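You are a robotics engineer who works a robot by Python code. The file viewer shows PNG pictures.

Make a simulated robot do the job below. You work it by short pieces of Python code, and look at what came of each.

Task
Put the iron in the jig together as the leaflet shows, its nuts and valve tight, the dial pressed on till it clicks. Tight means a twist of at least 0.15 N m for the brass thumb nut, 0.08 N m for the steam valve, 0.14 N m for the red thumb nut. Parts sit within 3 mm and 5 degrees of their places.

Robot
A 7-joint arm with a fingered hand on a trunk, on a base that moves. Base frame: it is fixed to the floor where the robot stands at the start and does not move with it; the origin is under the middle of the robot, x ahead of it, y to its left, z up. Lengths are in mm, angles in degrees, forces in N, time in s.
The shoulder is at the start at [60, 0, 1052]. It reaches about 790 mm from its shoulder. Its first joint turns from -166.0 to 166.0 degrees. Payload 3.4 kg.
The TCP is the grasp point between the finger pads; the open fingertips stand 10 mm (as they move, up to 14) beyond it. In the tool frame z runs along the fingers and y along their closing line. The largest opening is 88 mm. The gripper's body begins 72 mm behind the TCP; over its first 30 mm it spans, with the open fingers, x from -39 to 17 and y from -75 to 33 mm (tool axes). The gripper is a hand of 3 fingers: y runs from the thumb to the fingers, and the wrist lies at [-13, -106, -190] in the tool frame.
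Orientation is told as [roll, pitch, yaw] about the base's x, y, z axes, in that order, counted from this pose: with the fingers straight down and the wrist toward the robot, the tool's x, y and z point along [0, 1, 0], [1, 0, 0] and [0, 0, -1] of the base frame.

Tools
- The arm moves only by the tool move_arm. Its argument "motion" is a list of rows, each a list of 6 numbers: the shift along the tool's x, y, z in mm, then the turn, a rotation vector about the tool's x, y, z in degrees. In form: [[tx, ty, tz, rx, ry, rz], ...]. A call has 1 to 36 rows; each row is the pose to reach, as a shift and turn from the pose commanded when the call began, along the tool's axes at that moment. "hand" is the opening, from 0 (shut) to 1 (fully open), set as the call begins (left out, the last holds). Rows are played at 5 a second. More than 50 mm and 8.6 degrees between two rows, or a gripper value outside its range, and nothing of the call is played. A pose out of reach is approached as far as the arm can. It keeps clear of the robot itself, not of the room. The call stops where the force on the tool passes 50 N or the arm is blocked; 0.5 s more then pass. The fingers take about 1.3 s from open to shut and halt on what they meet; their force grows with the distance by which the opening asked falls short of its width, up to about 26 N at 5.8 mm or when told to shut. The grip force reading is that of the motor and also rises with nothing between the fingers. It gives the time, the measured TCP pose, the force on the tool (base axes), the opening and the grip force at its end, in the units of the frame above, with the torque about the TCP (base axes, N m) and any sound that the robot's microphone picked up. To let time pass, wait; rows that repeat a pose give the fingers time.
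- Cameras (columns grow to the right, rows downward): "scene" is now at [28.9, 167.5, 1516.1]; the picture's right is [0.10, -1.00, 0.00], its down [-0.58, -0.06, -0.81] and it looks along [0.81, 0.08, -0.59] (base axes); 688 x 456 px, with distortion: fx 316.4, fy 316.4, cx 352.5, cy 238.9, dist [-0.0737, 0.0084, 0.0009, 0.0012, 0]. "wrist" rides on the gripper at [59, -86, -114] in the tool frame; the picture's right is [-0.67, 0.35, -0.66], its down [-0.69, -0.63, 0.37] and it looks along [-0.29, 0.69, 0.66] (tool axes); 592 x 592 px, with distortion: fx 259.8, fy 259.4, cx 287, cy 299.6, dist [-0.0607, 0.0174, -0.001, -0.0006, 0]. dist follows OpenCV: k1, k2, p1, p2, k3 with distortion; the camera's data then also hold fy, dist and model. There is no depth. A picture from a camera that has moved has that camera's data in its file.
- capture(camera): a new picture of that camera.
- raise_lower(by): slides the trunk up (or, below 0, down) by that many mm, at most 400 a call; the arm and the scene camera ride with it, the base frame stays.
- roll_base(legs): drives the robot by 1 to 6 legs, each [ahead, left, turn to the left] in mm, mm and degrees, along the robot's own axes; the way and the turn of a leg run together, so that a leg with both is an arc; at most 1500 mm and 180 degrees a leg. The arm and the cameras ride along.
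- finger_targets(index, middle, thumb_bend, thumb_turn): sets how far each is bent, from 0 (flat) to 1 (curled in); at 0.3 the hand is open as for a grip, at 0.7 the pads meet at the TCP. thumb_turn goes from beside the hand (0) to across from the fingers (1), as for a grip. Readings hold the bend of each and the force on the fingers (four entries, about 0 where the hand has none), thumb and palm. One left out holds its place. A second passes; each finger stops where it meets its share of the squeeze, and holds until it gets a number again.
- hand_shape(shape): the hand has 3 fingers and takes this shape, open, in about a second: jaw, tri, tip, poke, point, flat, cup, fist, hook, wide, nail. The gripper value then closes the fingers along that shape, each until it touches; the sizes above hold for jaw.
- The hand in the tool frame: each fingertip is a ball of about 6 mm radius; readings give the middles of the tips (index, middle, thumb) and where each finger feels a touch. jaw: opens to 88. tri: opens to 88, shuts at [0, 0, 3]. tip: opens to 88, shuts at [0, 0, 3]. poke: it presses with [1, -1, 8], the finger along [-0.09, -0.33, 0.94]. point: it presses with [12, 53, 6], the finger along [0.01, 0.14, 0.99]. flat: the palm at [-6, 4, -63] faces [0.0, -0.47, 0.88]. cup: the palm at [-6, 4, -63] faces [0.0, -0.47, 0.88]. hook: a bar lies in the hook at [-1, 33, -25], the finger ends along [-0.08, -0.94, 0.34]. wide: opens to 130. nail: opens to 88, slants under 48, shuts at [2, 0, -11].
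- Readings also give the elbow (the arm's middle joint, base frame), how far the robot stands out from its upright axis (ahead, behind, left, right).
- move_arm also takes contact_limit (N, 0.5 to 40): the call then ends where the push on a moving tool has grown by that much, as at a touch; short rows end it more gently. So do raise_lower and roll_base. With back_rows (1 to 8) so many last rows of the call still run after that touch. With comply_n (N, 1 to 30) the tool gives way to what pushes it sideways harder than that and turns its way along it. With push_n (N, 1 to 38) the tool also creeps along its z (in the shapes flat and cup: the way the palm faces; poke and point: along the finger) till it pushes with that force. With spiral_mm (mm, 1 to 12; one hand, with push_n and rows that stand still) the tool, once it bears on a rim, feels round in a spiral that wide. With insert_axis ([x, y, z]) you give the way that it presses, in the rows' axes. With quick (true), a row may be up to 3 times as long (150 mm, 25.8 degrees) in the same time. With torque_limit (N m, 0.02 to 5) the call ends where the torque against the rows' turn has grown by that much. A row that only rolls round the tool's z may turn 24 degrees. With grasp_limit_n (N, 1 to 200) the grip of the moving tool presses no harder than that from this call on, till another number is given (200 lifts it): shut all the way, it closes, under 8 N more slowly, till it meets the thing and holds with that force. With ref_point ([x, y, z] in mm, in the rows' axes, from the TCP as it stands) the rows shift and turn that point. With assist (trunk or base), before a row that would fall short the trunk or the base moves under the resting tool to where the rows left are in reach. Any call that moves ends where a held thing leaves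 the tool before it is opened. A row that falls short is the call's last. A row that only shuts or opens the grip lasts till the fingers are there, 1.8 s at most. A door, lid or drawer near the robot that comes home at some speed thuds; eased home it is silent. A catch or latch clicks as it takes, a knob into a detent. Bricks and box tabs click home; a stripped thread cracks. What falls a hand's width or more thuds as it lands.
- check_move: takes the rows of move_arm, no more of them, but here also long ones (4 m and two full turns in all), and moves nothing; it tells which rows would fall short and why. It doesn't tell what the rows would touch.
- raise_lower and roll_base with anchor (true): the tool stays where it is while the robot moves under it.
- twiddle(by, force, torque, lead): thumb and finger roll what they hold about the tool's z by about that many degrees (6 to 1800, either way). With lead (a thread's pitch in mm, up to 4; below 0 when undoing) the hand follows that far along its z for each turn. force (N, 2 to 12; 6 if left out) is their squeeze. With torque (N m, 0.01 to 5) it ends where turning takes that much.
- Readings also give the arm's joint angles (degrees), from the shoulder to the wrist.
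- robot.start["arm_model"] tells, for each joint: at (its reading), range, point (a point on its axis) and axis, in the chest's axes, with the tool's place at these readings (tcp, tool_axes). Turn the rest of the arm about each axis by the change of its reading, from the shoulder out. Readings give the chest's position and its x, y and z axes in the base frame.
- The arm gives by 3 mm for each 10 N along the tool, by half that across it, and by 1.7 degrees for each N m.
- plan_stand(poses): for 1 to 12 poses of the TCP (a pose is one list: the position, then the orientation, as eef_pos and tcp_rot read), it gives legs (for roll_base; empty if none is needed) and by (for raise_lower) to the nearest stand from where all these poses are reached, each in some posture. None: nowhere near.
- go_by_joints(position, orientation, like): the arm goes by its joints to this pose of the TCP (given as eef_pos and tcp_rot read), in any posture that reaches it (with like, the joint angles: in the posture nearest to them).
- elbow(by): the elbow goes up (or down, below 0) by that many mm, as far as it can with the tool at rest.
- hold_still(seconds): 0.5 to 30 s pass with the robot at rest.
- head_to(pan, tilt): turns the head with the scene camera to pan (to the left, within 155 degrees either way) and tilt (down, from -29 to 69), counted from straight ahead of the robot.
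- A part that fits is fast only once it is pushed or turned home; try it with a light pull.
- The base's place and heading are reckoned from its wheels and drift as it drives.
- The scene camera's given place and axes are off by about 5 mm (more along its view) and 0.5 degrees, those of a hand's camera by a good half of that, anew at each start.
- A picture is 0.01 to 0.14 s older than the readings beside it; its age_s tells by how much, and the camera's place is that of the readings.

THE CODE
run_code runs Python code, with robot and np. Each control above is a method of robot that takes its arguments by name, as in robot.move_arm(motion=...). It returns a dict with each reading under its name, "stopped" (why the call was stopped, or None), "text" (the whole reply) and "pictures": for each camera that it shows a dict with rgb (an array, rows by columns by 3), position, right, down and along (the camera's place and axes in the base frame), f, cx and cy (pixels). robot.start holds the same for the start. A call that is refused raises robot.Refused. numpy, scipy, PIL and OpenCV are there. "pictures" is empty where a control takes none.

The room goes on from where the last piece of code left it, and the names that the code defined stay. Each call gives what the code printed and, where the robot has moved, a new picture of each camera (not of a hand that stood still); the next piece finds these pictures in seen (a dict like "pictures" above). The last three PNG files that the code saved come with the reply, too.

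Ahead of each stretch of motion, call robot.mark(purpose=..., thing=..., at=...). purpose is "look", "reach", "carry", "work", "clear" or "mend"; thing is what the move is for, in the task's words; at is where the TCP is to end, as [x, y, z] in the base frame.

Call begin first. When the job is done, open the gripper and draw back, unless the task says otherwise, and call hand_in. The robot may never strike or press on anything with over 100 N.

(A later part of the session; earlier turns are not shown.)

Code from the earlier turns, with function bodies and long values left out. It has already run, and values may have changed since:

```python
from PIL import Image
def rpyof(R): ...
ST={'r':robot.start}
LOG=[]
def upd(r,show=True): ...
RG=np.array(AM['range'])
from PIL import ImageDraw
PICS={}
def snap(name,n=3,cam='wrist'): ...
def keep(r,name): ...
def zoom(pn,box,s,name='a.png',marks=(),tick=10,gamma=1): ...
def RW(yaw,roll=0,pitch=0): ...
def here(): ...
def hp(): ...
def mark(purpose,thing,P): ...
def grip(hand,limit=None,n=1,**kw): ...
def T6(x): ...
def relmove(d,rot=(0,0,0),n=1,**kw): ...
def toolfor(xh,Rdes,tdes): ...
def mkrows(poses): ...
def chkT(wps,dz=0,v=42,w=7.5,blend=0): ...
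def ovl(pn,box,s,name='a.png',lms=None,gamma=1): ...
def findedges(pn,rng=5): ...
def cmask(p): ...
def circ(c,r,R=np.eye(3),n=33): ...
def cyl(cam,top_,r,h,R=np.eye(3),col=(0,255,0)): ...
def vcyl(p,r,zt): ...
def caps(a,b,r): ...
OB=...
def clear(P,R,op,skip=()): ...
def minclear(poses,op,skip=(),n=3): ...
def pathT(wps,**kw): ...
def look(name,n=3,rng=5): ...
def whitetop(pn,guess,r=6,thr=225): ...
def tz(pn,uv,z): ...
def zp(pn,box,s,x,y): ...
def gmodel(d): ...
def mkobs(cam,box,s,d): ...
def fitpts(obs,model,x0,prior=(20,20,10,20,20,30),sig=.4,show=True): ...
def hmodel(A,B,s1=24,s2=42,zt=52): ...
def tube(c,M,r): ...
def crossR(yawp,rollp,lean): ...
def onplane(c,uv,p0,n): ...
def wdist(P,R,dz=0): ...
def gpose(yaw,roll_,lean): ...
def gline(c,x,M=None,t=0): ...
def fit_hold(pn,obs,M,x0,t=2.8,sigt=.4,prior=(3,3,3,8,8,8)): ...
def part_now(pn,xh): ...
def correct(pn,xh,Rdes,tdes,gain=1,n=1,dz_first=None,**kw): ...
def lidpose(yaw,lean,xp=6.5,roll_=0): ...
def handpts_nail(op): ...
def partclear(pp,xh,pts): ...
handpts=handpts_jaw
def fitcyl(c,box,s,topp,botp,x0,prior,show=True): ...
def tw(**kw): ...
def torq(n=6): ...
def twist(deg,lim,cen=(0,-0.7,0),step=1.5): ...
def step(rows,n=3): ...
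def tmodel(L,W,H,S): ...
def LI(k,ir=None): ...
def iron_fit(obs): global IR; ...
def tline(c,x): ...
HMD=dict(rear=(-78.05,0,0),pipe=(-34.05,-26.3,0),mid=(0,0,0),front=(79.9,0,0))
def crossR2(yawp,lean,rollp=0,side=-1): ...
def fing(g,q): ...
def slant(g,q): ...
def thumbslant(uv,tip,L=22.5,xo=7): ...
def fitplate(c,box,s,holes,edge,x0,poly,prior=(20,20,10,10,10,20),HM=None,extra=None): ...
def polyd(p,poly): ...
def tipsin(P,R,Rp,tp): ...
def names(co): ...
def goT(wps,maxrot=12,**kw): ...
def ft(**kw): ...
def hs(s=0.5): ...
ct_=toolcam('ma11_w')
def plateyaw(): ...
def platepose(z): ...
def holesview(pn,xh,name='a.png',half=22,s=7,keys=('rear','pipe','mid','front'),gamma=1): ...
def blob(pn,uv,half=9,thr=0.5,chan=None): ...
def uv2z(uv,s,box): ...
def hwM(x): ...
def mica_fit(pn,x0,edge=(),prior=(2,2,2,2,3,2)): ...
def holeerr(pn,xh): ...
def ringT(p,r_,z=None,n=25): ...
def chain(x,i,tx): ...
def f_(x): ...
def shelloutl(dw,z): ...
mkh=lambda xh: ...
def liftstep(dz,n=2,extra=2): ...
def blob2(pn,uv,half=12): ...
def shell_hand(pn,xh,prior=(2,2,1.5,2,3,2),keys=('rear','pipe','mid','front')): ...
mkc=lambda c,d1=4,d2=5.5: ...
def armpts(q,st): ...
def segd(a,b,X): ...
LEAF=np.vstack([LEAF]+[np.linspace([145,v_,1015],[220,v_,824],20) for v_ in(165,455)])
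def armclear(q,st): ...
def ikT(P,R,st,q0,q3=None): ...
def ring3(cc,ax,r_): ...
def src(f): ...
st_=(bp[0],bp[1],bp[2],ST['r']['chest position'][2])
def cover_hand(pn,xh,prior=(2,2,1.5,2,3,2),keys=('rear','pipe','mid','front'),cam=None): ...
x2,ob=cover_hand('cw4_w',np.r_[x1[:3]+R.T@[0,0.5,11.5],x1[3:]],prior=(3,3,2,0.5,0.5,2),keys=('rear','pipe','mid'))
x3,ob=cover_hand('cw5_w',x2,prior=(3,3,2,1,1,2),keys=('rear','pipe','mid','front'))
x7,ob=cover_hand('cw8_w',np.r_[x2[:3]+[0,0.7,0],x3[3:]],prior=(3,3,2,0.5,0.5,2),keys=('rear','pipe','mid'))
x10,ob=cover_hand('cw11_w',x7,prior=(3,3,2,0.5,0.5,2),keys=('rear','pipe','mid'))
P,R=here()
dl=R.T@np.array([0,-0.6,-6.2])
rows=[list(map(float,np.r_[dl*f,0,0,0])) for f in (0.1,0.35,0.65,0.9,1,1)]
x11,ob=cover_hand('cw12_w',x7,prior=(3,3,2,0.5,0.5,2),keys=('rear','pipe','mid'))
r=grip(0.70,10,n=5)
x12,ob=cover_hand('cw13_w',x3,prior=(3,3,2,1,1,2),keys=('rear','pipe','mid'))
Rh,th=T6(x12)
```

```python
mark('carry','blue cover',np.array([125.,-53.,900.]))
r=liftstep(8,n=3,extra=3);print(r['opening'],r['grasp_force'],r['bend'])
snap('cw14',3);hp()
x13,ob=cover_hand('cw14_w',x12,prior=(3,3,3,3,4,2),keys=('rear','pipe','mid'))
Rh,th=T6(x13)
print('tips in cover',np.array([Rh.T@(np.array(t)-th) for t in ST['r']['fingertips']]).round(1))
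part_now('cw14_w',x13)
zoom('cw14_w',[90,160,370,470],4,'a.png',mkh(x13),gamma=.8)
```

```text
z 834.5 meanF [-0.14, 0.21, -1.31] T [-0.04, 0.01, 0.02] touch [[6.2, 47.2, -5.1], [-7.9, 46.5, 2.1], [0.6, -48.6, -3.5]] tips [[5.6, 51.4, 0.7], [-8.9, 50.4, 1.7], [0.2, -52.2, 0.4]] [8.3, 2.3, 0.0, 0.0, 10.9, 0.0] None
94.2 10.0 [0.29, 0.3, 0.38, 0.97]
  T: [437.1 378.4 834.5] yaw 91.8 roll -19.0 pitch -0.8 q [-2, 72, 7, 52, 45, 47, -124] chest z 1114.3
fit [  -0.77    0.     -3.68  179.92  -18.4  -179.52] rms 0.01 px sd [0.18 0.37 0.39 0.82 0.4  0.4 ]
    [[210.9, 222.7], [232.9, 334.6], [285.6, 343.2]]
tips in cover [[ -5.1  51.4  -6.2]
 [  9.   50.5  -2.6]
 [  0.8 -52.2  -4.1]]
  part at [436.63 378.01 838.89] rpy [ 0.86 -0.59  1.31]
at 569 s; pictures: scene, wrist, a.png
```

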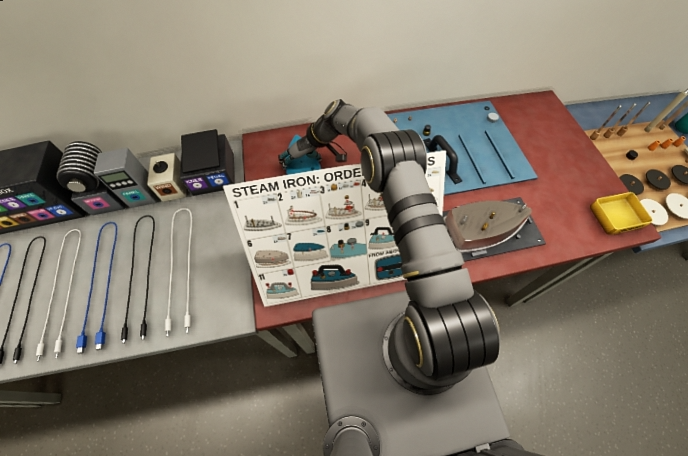

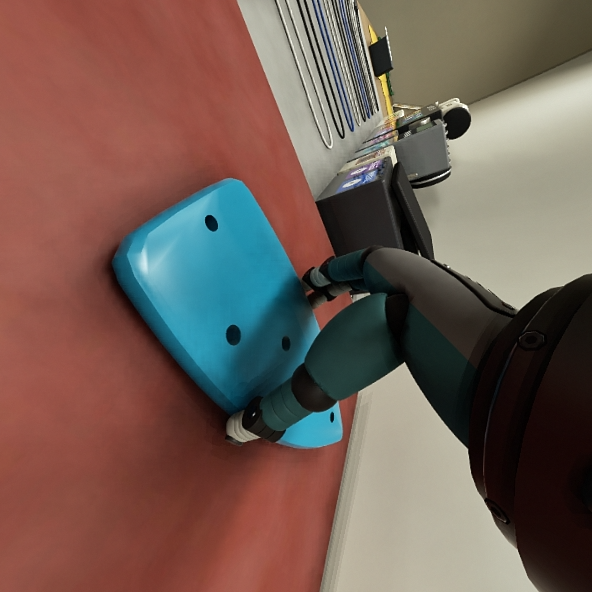

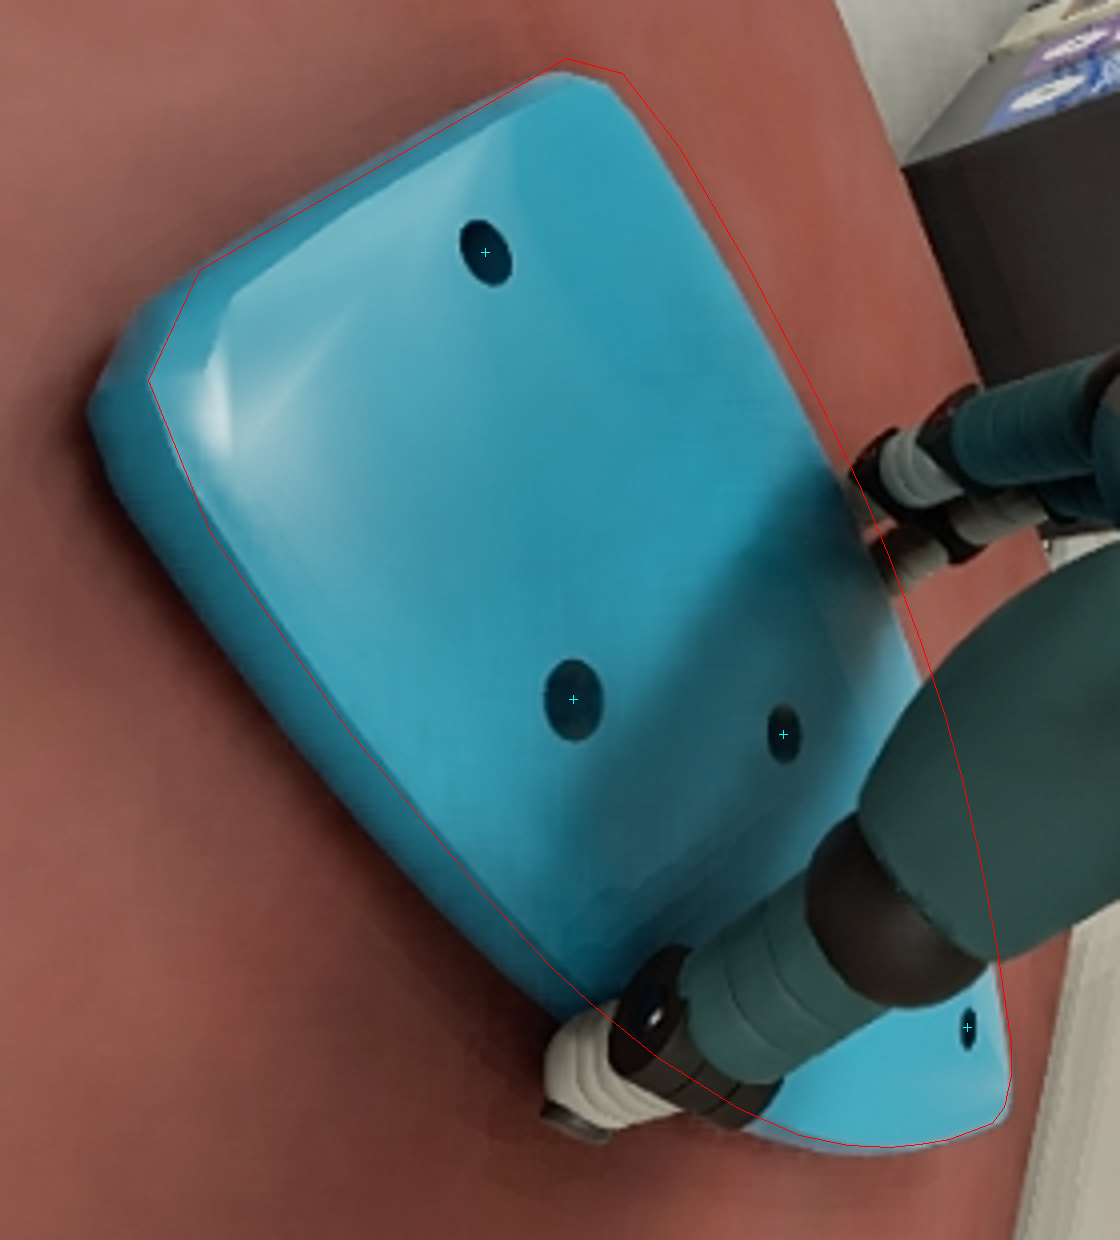

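```python
def chk(pn,xp,keys=('rear','pipe','mid')):
    snap(pn,3);x_,ob=cover_hand(pn+'_w',xp,prior=(3,3,3,3,4,2),keys=keys)
    Rh,th=T6(x_);print('tips in cover',np.array([Rh.T@(np.array(t)-th) for t in ST['r']['fingertips']]).round(1).tolist());return x_
r=liftstep(12,n=3,extra=3);print(r['time'],r['opening'],r['grasp_force'],r['bend'])
x14=chk('cw15',x13)
part_now('cw15_w',x14)
zoom('cw15_w',[90,160,370,470],4,'a.png',mkh(x14),gamma=.8)
```

```text
z 846.8 meanF [0.05, -0.08, -1.0] T [-0.01, -0.01, 0.0] touch [[5.6, 48.7, -1.6], [-8.8, 45.2, 2.2], [1.2, -47.1, -4.2]] tips [[4.5, 51.8, 1.7], [-8.9, 50.4, 1.7], [0.2, -52.2, 0.4]] [7.1, 3.1, 0.0, 0.0, 10.3, 0.0] None
571.1 93.0 10.3 [0.29, 0.3, 0.38, 0.97]
code253:8: RuntimeWarning: invalid value encountered in scalar divide
  return np.array([u0+(wt*xx).sum()/wt.sum(),v0+(wt*yy).sum()/wt.sum()])
Traceback (most recent call last):
  File "code297", line 5, in <module>
    x14=chk('cw15',x13)
  File "code297", line 2, in chk
    snap(pn,3);x_,ob=cover_hand(pn+'_w',xp,prior=(3,3,3,3,4,2),keys=keys)
                     ~~~~~~~~~~^^^^^^^^^^^^^^^^^^^^^^^^^^^^^^^^^^^^^^^^^^
  File "code281", line 9, in cover_hand
    for it in range(3): uv=blob2(pn,uv,h_)
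                           ~~~~~^^^^^^^^^^
  File "code253", line 3, in blob2
    a=PICS[pn]['rgb'].astype(float)[...,1];u0,v0=int(round(uv[0])),int(round(uv[1]));w=a[v0-half:v0+half+1,u0-half:u0+half+1]
                                                     ~~~~~^^^^^^^
ValueError: cannot convert float NaN to integer
at 571 s; pictures: scene, wrist
```

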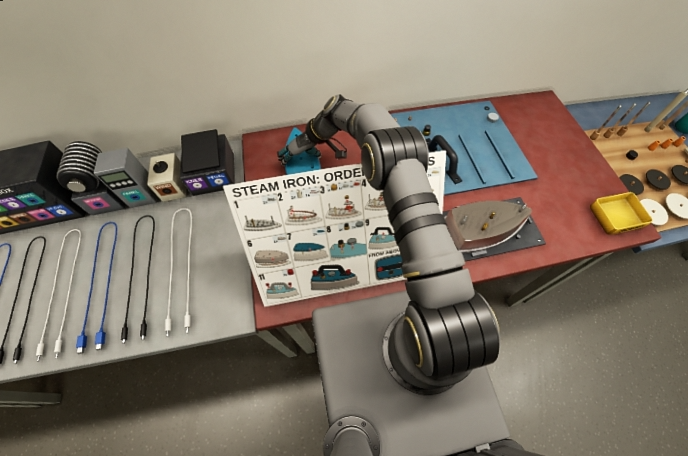

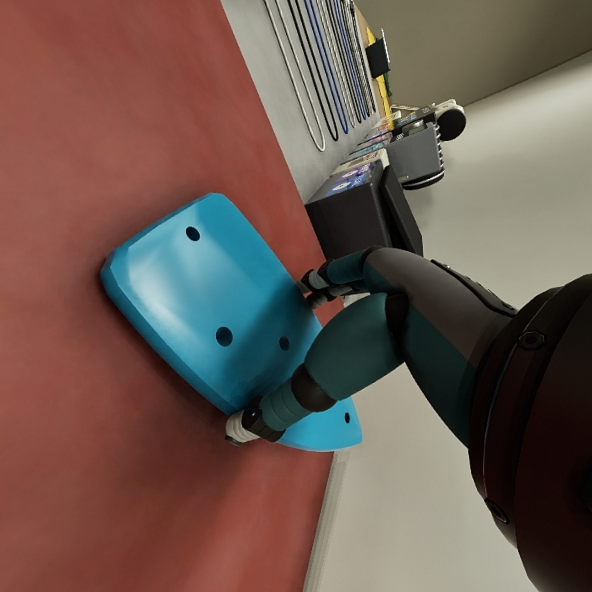

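```python
ob=[(ct_,k,blob2('cw15_w',blob2('cw15_w',uv,h_),h_)) for k,uv,h_ in (('rear',(192.5,233.5),13),('pipe',(224,336.5),14),('mid',(284,343),11),('front',(347,418),7))]
x14=fitpts(ob,HMD,x13,prior=(3,3,3,3,10,3))
Rh,th=T6(x14);print('tips in cover',np.array([Rh.T@(np.array(t)-th) for t in ST['r']['fingertips']]).round(1).tolist())
Rp_,tp_=part_now('cw15_w',x14)
print('tail bottom z',(Rp_@[-91,0,-11.5]+tp_)[2],'nose bottom z',(Rp_@[110,0,-11.5]+tp_)[2])
zoom('cw15_w',[90,160,370,470],4,'a.png',mkh(x14),gamma=.8)
```

```text
fit [  -0.44    0.02   -2.62  179.01   -8.77 -179.61] rms 0.12 px sd [0.15 0.27 0.35 0.83 0.22 0.18]
tips in cover [[-4.6, 51.8, -4.2], [8.7, 50.5, -2.2], [0.2, -52.2, -3.9]]
  part at [436.57 378.96 850.53] rpy [ -0.03 -10.22   1.3 ]
tail bottom z 823.0706066354395 nose bottom z 858.7223062573627
at 571 s; pictures: a.png
```

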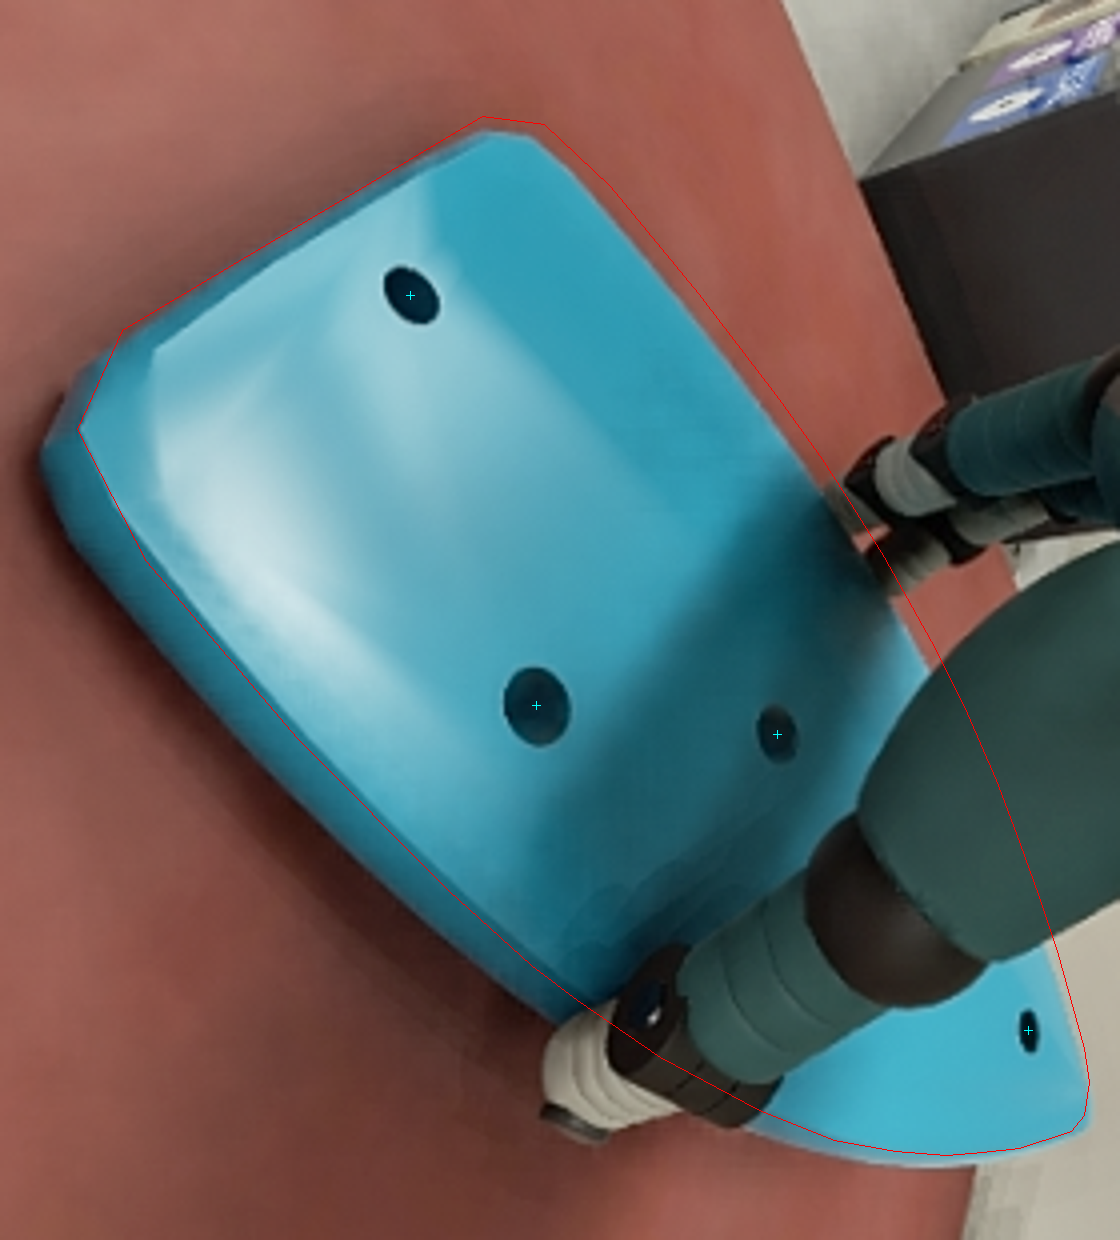

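```python
def logof(pn):
    p=PICS[pn];return p
print({k:(v if k!='rgb' else None) for k,v in PICS['cw15_w'].items()}.keys())
pl=['cw4_w','cw12_w','cw11_w','cw5_w','cw6_w','cw9_w','cw13_w','cw14_w','cw15_w','sh20_w','sh27_w','sh8_w']
ims=[zoom(pn,[294,256,330,292],10,None,gamma=0.5) for pn in pl]
o=Image.new('RGB',(1440,1080))
for i,im in enumerate(ims):
    ImageDraw.Draw(im).text((5,5),pl[i],fill=(255,255,0));o.paste(im,((i%4)*360,(i//4)*360))
o.save('a.png')
for i in range(240,len(LOG)): h=LOG[i];print(i,h['time'],h['opening'],h['grasp_force'],h['fingertips'],h['finger forces'][:2])
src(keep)
```

```text
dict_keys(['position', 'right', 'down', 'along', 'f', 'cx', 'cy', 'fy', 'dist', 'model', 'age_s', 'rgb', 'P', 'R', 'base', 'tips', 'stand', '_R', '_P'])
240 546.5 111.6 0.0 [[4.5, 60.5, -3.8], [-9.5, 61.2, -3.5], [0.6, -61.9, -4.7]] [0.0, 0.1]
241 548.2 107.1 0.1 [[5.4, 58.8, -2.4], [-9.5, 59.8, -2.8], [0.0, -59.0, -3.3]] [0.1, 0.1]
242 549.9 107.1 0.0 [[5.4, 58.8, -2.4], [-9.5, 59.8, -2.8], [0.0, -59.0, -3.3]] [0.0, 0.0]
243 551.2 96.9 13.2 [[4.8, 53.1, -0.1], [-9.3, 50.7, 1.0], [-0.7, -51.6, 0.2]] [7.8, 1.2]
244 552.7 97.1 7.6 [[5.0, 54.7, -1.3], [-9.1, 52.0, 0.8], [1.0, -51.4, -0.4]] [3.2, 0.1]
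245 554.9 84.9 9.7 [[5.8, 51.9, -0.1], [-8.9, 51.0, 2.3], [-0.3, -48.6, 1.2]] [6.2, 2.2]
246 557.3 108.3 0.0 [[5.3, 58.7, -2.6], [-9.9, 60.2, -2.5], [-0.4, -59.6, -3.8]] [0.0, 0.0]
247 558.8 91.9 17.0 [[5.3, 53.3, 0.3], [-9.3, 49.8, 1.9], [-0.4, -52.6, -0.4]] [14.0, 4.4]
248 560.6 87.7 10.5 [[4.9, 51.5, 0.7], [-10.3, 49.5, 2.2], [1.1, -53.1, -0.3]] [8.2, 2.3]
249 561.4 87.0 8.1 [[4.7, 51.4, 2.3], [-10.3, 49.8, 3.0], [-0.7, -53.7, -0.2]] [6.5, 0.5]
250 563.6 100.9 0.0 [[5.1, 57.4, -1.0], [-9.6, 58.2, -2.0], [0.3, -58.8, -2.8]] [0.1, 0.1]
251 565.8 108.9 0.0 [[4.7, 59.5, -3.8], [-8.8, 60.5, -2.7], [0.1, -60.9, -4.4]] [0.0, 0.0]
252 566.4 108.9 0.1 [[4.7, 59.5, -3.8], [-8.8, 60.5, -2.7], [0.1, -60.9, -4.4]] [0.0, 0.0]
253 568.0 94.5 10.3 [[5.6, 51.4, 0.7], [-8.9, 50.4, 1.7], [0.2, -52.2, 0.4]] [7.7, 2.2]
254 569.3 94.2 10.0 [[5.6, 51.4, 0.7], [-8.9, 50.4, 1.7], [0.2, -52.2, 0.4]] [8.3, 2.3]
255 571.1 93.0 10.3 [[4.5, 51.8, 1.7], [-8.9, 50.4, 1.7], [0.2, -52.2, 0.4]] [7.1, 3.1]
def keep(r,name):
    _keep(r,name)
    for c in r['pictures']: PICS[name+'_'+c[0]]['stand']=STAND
at 571 s; pictures: a.png
```

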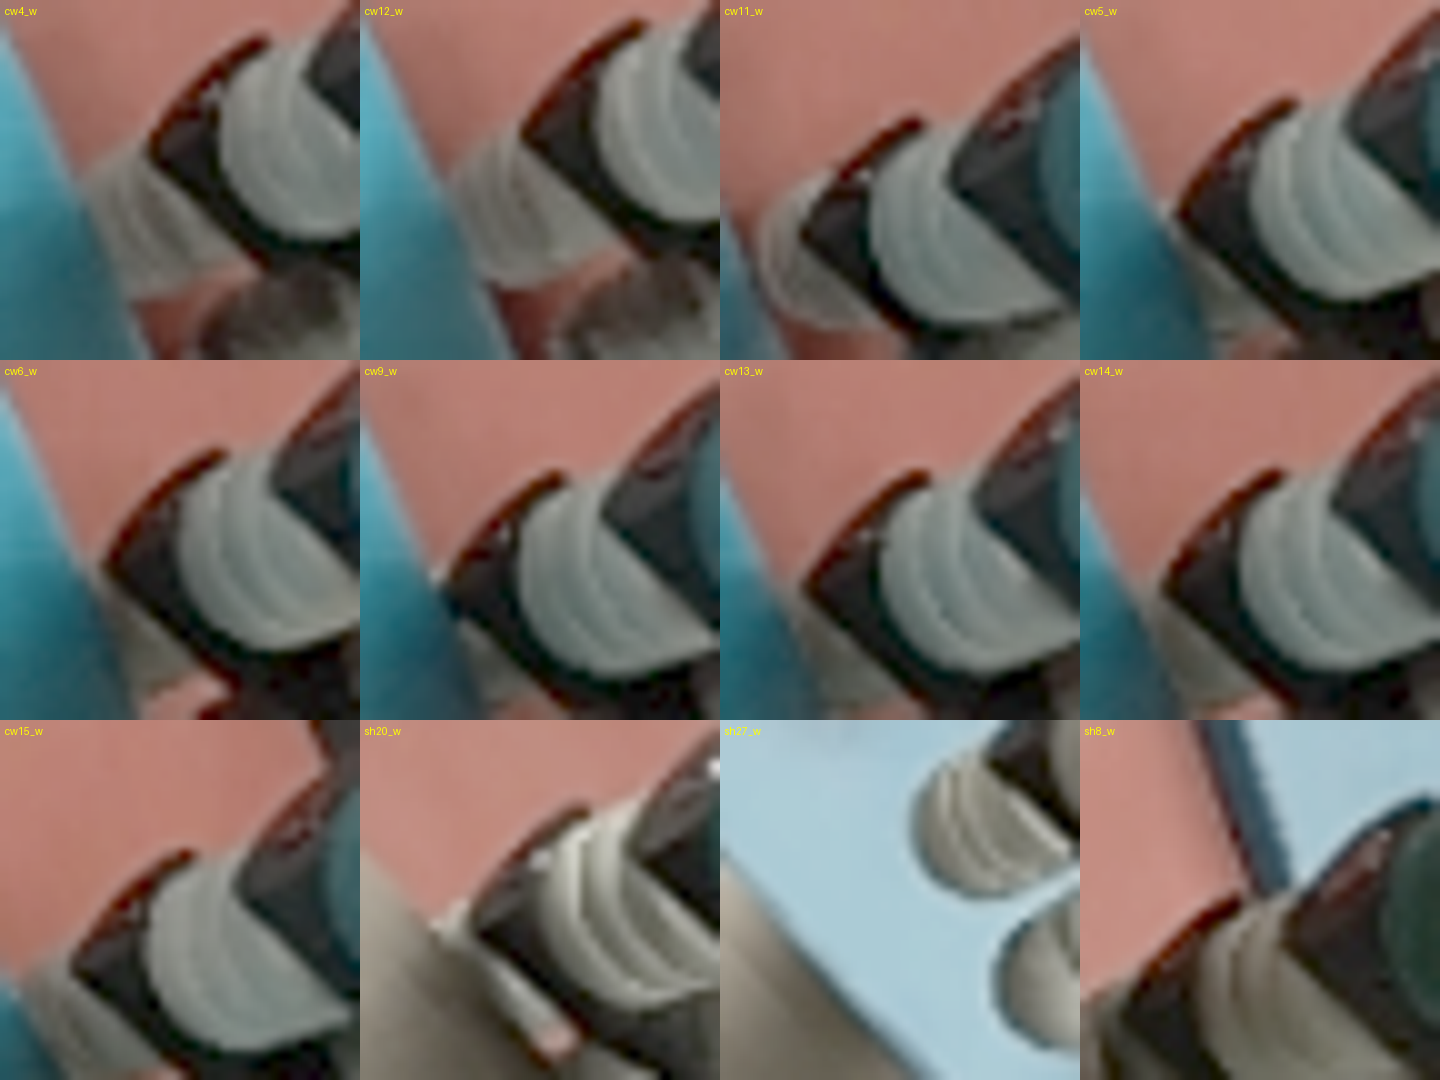

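```python
cr={'cw4_w':(148,153),'cw12_w':(520-360,136),'cw11_w':(800-720,235),'cw5_w':(1177-1080,216),'cw6_w':(103,566-360),'cw9_w':(443-360,592-360),'cw13_w':(803-720,588-360),'cw14_w':(1162-1080,588-360),'cw15_w':(70,970-720),'sh20_w':(468-360,927-720),'sh8_w':(1122-1080,1020-720)}
for pn,(a,b) in cr.items():
    uv=(294+(a+.5)/10-.5,256+(b+.5)/10-.5);t_=np.array(PICS[pn]['tips'][0]);c_=onplane(ct_,uv,[11,0,0],[1,0,0]);d_=t_-c_
    print(pn,t_,c_.round(1),d_[1:].round(1),np.degrees(np.arctan2(d_[1]-4.5,d_[2]+4.5)).round(0))
```

```text
cw4_w [ 5.4 58.8 -2.4] [11.  56.4 -9.9] [2.4 7.5] -10.0
cw12_w [ 4.7 59.5 -3.8] [ 11.   58.3 -10.3] [1.2 6.5] -16.0
cw11_w [ 5.1 57.4 -1. ] [11.  48.9 -6.3] [8.5 5.3] 22.0
cw5_w [ 4.8 53.1 -0.1] [11.  50.5 -7.3] [2.6 7.2] -9.0
cw6_w [ 5.  54.7 -1.3] [11.  51.7 -7.4] [3.  6.1] -8.0
cw9_w [ 5.3 53.3  0.3] [11.  49.2 -6.5] [4.1 6.8] -2.0
cw13_w [ 5.6 51.4  0.7] [11.  49.9 -6.2] [1.5 6.9] -15.0
cw14_w [ 5.6 51.4  0.7] [11. 50. -6.] [1.4 6.7] -15.0
cw15_w [ 4.5 51.8  1.7] [11.  47.3 -6. ] [4.5 7.7] -0.0
sh20_w [ 5.5 55.4 -0.8] [11.  51.  -8.2] [4.4 7.4] -0.0
sh8_w [ 5.1 50.5  2.7] [11.  41.6 -5.9] [8.9 8.6] 19.0
at 571 s; pictures: none, as the robot has not moved
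```

```python
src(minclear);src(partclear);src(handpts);print(OB.keys() if hasattr(OB,'keys') else OB);print(LEAF.shape,LEAF.min(0),LEAF.max(0));print(RG)
Rd_,td_=platepose(896)
xg=np.array([-4,0,-5,180,-19,-179.5])
Pg,Rg2=toolfor(xg,Rd_,td_);print(Pg,rpyof(Rg2))
q_=np.array(ST['r']['joint angles'])
wp=[(np.array([434,378,842.]),92),(np.array([400,280,842.]),92),(np.array([375,200,845.]),88),(np.array([350,130,935.]),75),(np.array([290,10,945.]),45),(np.array([200,-45,945.]),15),(np.r_[Pg[:2],940],2.5),(Pg,2.5)]
for cz in (1114.3,):
  qq=q_.copy();prev=None
  for P_,y_ in wp:
    seq=[(P_,y_)] if prev is None else [(prev[0]+(P_-prev[0])*t,prev[1]+(y_-prev[1])*t) for t in (0.25,.5,.75,1)]
    mn={}
    for a,b in seq:
        qq,e=ikT(a,RW(b,-19,-0.8),(st_[0],st_[1],st_[2],cz),qq);c_=armclear(qq,(st_[0],st_[1],st_[2],cz))
        for k in c_: mn[k]=min(mn.get(k,999),c_[k])
    prev=(P_,y_);print(P_.round(),y_,qq.round(),round(e,1),mn)
print(chkT([(P_,RW(y_,-19,-0.8)) for P_,y_ in wp]))
```

```text
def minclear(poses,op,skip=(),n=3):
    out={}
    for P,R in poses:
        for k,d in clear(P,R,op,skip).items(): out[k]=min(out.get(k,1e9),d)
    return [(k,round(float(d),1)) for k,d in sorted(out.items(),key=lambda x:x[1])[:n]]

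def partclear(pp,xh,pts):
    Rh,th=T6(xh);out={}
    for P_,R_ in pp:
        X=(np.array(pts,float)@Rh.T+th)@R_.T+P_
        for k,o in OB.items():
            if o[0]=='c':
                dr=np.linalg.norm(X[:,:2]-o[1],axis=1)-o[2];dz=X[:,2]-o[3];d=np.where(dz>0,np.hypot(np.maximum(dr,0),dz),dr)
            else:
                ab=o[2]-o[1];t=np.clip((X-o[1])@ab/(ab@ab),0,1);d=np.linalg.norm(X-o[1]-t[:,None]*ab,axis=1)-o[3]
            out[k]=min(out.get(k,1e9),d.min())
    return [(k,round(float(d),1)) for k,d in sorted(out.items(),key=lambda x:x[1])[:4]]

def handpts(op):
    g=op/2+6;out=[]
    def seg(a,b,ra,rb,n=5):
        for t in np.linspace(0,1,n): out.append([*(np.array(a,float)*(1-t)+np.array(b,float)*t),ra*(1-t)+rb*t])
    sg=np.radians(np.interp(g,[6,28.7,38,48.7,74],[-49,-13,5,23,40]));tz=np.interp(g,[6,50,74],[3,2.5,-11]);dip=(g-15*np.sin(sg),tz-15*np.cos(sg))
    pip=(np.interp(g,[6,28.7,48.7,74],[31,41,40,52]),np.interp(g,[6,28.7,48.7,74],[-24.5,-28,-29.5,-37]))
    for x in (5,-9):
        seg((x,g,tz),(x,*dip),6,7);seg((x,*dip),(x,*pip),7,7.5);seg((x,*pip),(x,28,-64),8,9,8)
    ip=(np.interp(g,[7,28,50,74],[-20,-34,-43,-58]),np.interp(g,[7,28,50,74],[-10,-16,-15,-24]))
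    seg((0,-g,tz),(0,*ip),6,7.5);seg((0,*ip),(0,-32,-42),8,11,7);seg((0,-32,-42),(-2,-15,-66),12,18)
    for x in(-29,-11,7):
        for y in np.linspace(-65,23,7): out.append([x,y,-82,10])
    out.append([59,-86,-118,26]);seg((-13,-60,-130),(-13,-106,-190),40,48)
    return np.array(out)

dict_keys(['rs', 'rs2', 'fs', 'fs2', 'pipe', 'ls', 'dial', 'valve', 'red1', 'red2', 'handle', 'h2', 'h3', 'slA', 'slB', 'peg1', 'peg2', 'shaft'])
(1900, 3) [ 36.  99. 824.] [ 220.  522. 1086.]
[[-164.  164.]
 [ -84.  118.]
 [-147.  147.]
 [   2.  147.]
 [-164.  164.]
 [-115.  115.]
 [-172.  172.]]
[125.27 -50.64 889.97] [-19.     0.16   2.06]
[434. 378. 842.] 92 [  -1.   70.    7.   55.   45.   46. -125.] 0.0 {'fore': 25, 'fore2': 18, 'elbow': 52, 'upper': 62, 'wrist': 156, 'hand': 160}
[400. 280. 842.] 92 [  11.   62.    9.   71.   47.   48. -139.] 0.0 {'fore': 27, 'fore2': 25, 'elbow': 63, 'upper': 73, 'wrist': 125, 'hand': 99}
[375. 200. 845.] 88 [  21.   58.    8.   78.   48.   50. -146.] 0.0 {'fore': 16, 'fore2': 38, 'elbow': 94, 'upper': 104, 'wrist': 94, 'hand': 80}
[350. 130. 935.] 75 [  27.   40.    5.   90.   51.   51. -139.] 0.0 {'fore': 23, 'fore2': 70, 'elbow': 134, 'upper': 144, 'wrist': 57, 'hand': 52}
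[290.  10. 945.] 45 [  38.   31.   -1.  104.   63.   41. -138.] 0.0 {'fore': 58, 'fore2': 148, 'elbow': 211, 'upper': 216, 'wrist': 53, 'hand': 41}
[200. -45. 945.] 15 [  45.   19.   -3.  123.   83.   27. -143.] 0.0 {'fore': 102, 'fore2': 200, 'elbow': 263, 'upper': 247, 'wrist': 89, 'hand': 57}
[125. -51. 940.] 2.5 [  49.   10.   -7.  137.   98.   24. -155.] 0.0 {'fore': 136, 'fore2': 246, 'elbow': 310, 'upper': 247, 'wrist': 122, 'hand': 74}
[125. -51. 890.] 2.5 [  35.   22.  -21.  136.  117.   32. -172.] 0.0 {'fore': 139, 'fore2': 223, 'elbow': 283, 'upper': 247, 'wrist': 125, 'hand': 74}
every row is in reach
at 571 s; pictures: scene, wrist
```

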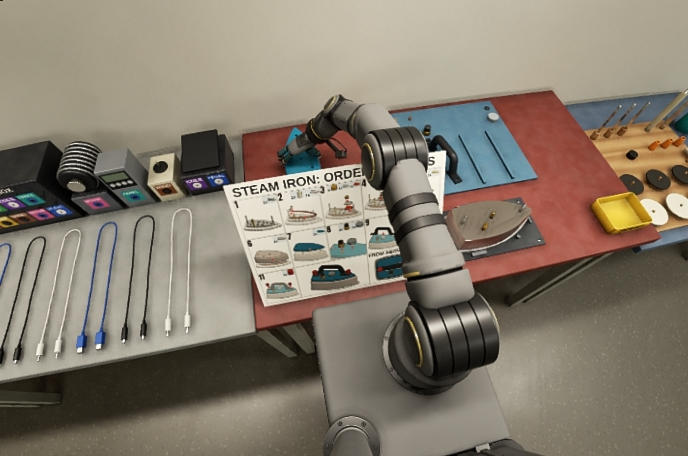

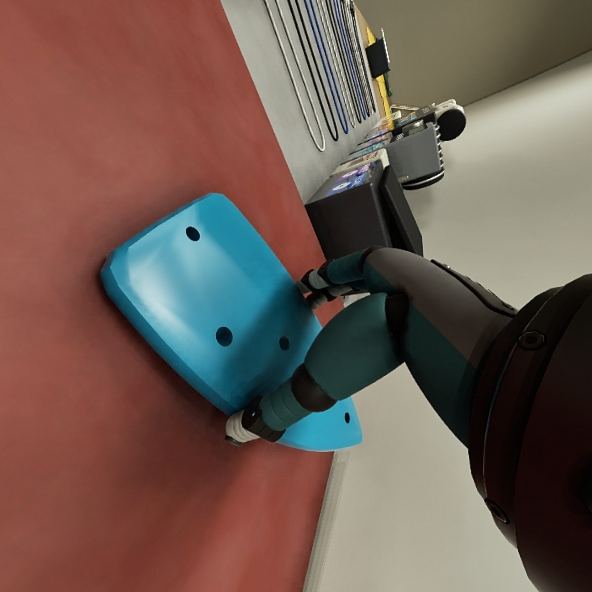

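```python
mark('mend','blue cover',np.array([433.5,378.5,826.8]))
r=relmove([0,0,-17.5],n=4,contact_limit=3)
P,R=here();dl=R.T@(np.array([433.3,378.5,826.9])-P)
print('shift',R@dl)
rows=[[0,0,0,0,0,0]]*1+[list(map(float,np.r_[dl*f,0,0,0])) for f in (0.3,0.7,1,1)]
r=upd(robot.move_arm(motion=rows,hand=0.84));hp()
print(r['fingertips'],r['finger forces'],r.get('touch'))
x15=chk('cw16',np.r_[x2[:3]+[3,0,1],x2[3:]])
part_now('cw16_w',x15)
zoom('cw16_w',[90,160,370,470],4,'a.png',mkh(x15),gamma=.8)
```

```text
t 572.6 pos [739.9, 691.9, 831.1] rot [-19.1, -1.0, 103.9] F [-0.4, 1.0, 0.5] T [0.05, 0.0, -0.01] open 92.3 gf 4.3 stop None
    {'touch': [[6.0, 47.7, -1.5], [-7.7, 45.8, 3.3], [1.5, -48.0, -4.1]], "joints allow a turn about the tool's z of": [40.0, -10.0]}
  T: [438.  378.7 831.1] yaw 91.9 roll -19.1 pitch -1.0 q [-2, 73, 7, 50, 45, 47, -124] chest z 1114.3
shift [-4.75 -0.23 -4.2 ]
t 574.6 pos [733.9, 690.8, 825.6] rot [-19.0, -0.8, 103.8] F [-0.3, -0.3, 0.0] T [0.02, 0.0, -0.02] open 108.1 gf 0.1 stop None
    {"joints allow a turn about the tool's z of": [30.0, -20.0]}
  T: [432.  378.9 825.6] yaw 91.8 roll -19.0 pitch -0.8 q [-1, 72, 8, 54, 45, 45, -126] chest z 1114.3
[[5.2, 59.8, -3.0], [-9.2, 60.4, -2.9], [0.6, -60.8, -3.9]] [0.1, 0.0, 0.0, 0.0, 0.0, 0.0] None
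fit [  -7.01   -1.42   -4.6   179.49  -19.29 -179.44] rms 0.01 px sd [0.2  0.35 0.39 0.78 0.38 0.4 ]
    [[222.5, 232.7], [243.6, 345.0], [292.9, 351.3]]
tips in cover [[-11.6, 61.1, -5.2], [2.1, 61.8, -0.5], [-6.4, -59.4, -3.5]]
  part at [437.02 377.78 832.49] rpy [0.48 0.34 1.32]
at 575 s; pictures: scene, wrist, a.png
```

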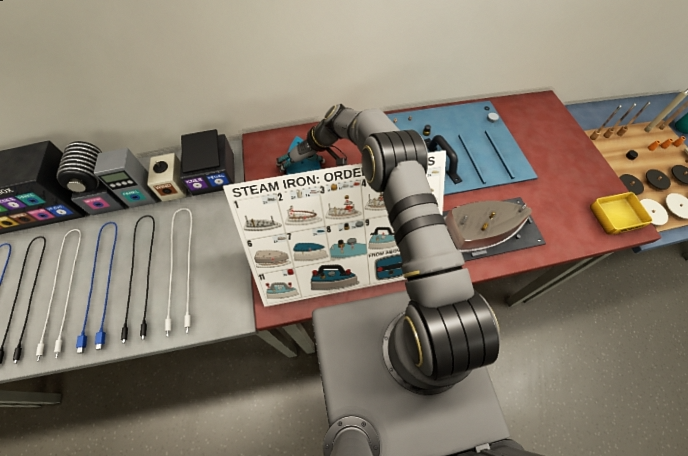

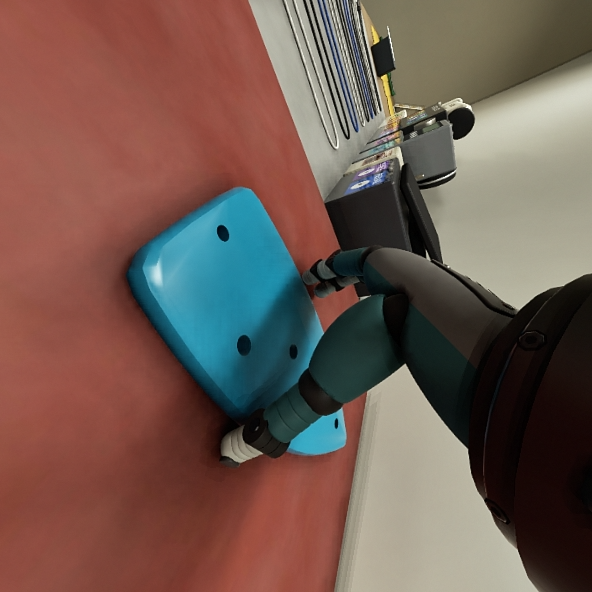

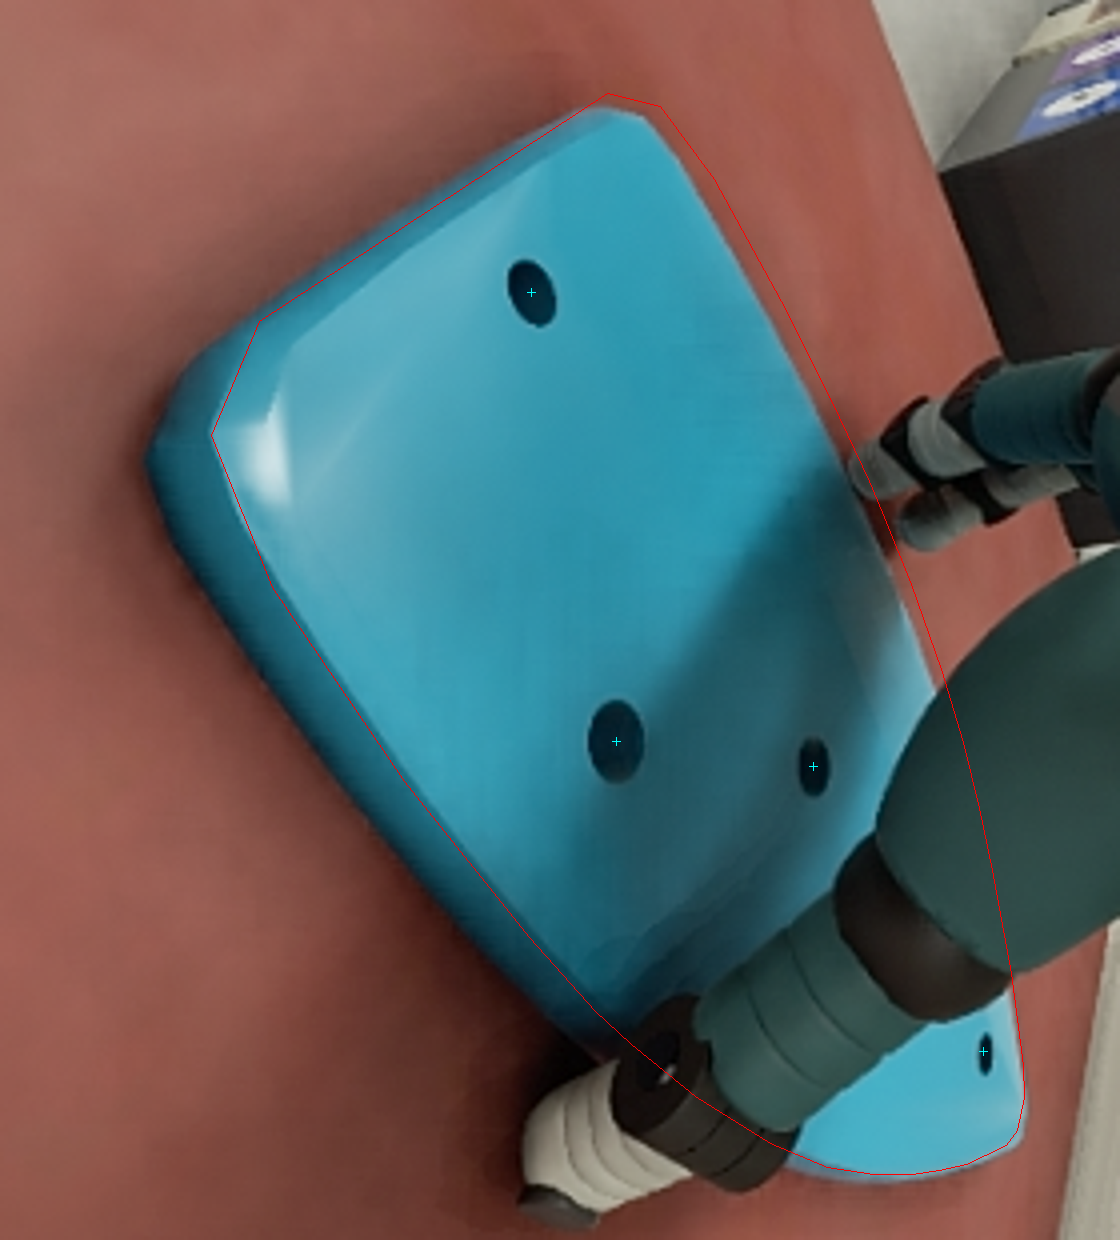

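```python
r=relmove([2.0,-0.5,0.6],n=1,extra=1)
x15=chk('cw17',np.r_[x15[:3]+[3,1,0],x15[3:]])
```

```text
t 575.1 pos [735.8, 690.2, 826.7] rot [-19.0, -0.8, 103.8] F [-0.7, -0.5, 0.4] T [-0.02, 0.0, -0.02] open 108.1 gf 0.0 stop None
    {"joints allow a turn about the tool's z of": [40.0, -20.0]}
  T: [433.7 377.9 826.7] yaw 91.8 roll -19.0 pitch -0.8 q [-2, 73, 8, 53, 45, 46, -125] chest z 1114.3
fit [  -4.91   -0.44   -4.48  179.39  -19.27 -179.33] rms 0.01 px sd [0.19 0.36 0.39 0.79 0.38 0.4 ]
    [[220.2, 228.2], [241.2, 340.4], [291.0, 347.9]]
tips in cover [[-9.7, 60.2, -4.3], [3.9, 60.9, 0.3], [-4.3, -60.4, -2.8]]
at 575 s; pictures: scene, wrist
```

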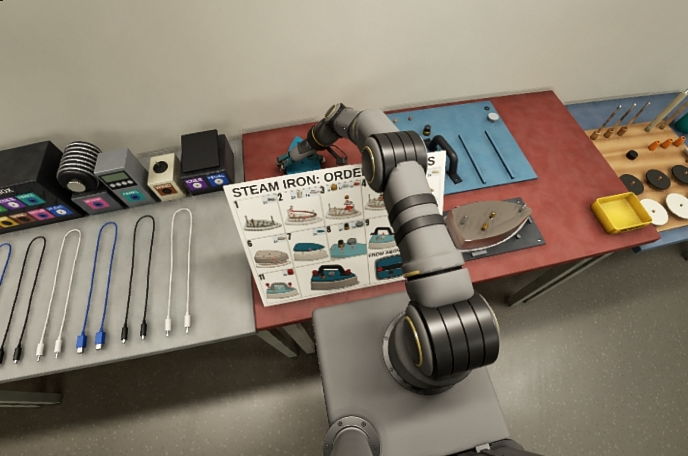

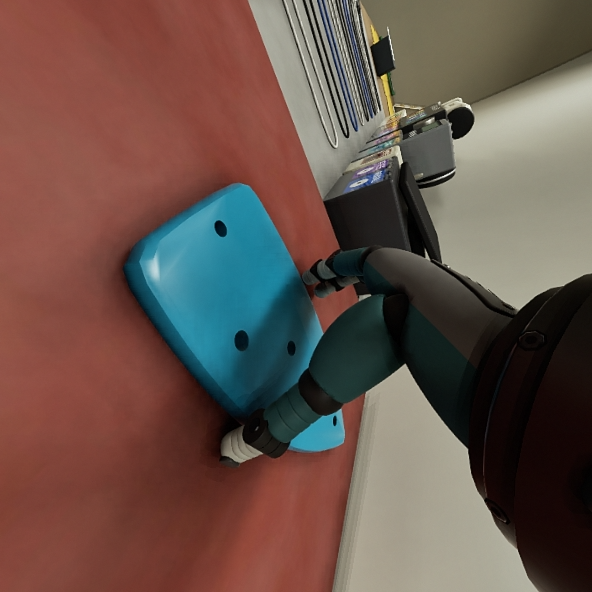

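```python
r=grip(0.70,7,n=5)
print(r.get('touch'),r['bend'])
x16=chk('cw18',x15)
zoom('cw18_w',[90,160,370,470],4,'a.png',mkh(x16),gamma=.8)
```

```text
t 576.9 pos [735.3, 689.1, 827.9] rot [-19.0, -0.8, 103.8] F [0.5, -1.9, 2.5] T [-0.04, 0.03, -0.02] open 95.1 gf 6.7 stop None
    {'mean force': [-0.27, -0.4, 1.25], 'touch': [[6.6, 47.4, -5.9], [-7.8, 46.6, 1.2], [0.5, -49.1, -6.1]], "joints allow a turn about the tool's z of": [40.0, -20.0]}
  tips [[5.1, 53.2, 0.4], [-9.4, 51.8, 2.8], [0.7, -53.3, -0.1]] ff [7.4, 0.2, 0.1, 0.0, 9.0, 0.0]
[[6.6, 47.4, -5.9], [-7.8, 46.6, 1.2], [0.5, -49.1, -6.1]] [0.28, 0.29, 0.38, 0.97]
fit [  -4.57   -0.7    -3.58  179.43  -19.33 -179.48] rms 0.01 px sd [0.19 0.36 0.39 0.79 0.39 0.4 ]
    [[218.2, 229.1], [239.4, 341.0], [289.4, 348.2]]
tips in cover [[-8.3, 53.9, -6.6], [6.2, 52.6, -4.1], [-3.4, -52.6, -5.4]]
at 577 s; pictures: scene, wrist, a.png
```

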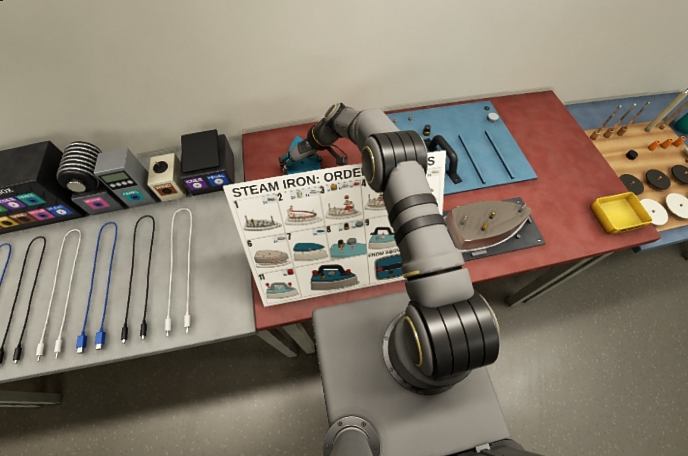

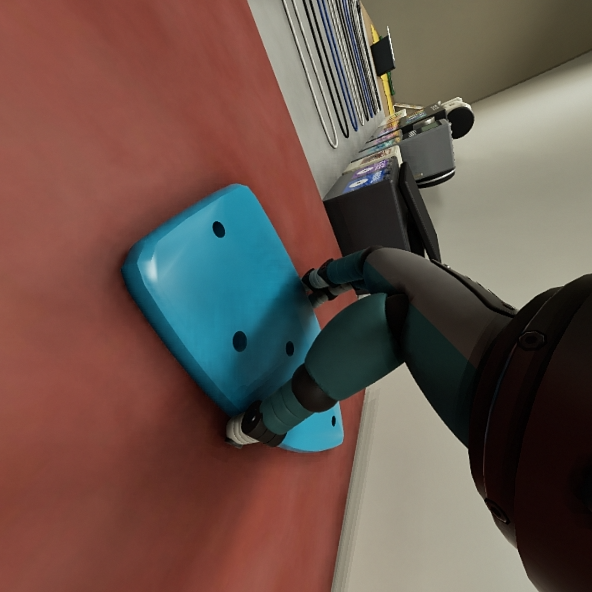

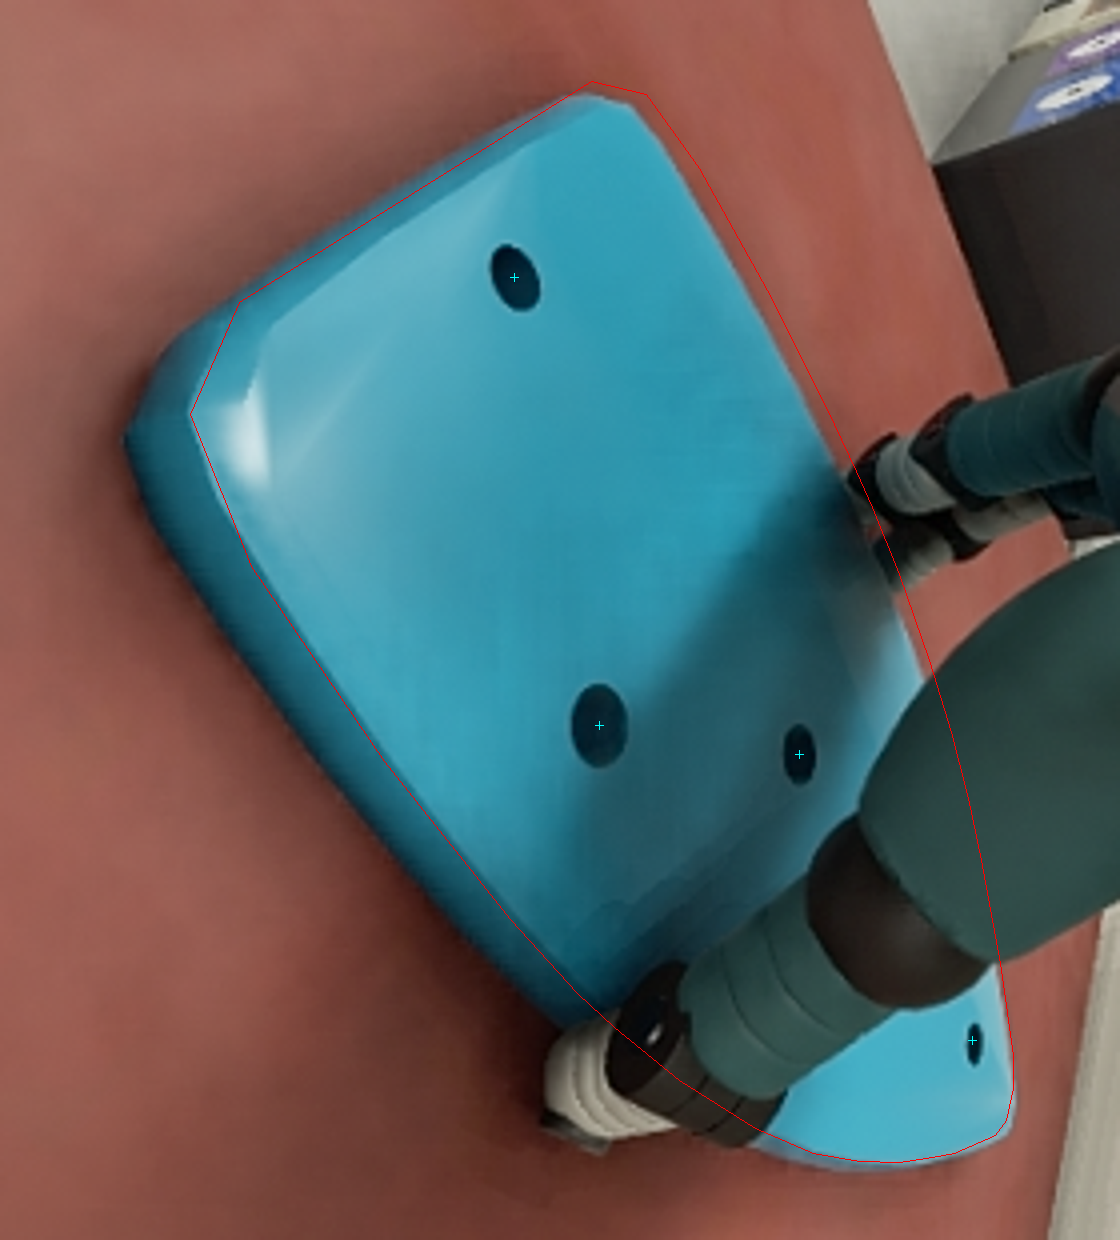

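```python
r=upd(robot.move_arm(motion=[[0]*6]*4,grasp_limit_n=10.5));print(r['fingertips'],r['finger forces'],r['touch'])
x17=chk('cw19',x16)
zoom('cw19_w',[90,160,370,470],4,'a.png',mkh(x17),gamma=.8)
```

```text
t 577.8 pos [735.4, 689.3, 828.1] rot [-19.0, -0.8, 103.8] F [1.5, -1.2, 2.5] T [0.01, 0.02, -0.03] open 95.0 gf 10.5 stop None
    {'mean force': [0.3, -0.95, 2.75], 'touch': [[6.2, 47.9, -6.2], [-8.8, 45.3, 0.4], [0.4, -47.2, -6.1]], "joints allow a turn about the tool's z of": [40.0, -20.0]}
[[5.1, 53.2, 0.4], [-9.5, 50.5, 1.3], [-0.3, -52.7, -0.3]] [10.2, 1.6, 0.0, 0.1, 12.9, 0.1] [[6.2, 47.9, -6.2], [-8.8, 45.3, 0.4], [0.4, -47.2, -6.1]]
fit [  -4.46   -0.61   -3.51  179.39  -19.33 -179.57] rms 0.00 px sd [0.19 0.36 0.39 0.79 0.39 0.4 ]
    [[217.9, 229.0], [239.3, 340.9], [289.2, 348.0]]
tips in cover [[-8.1, 53.8, -6.4], [6.0, 51.2, -2.5], [-2.5, -52.1, -4.8]]
at 578 s; pictures: scene, wrist, a.png
```

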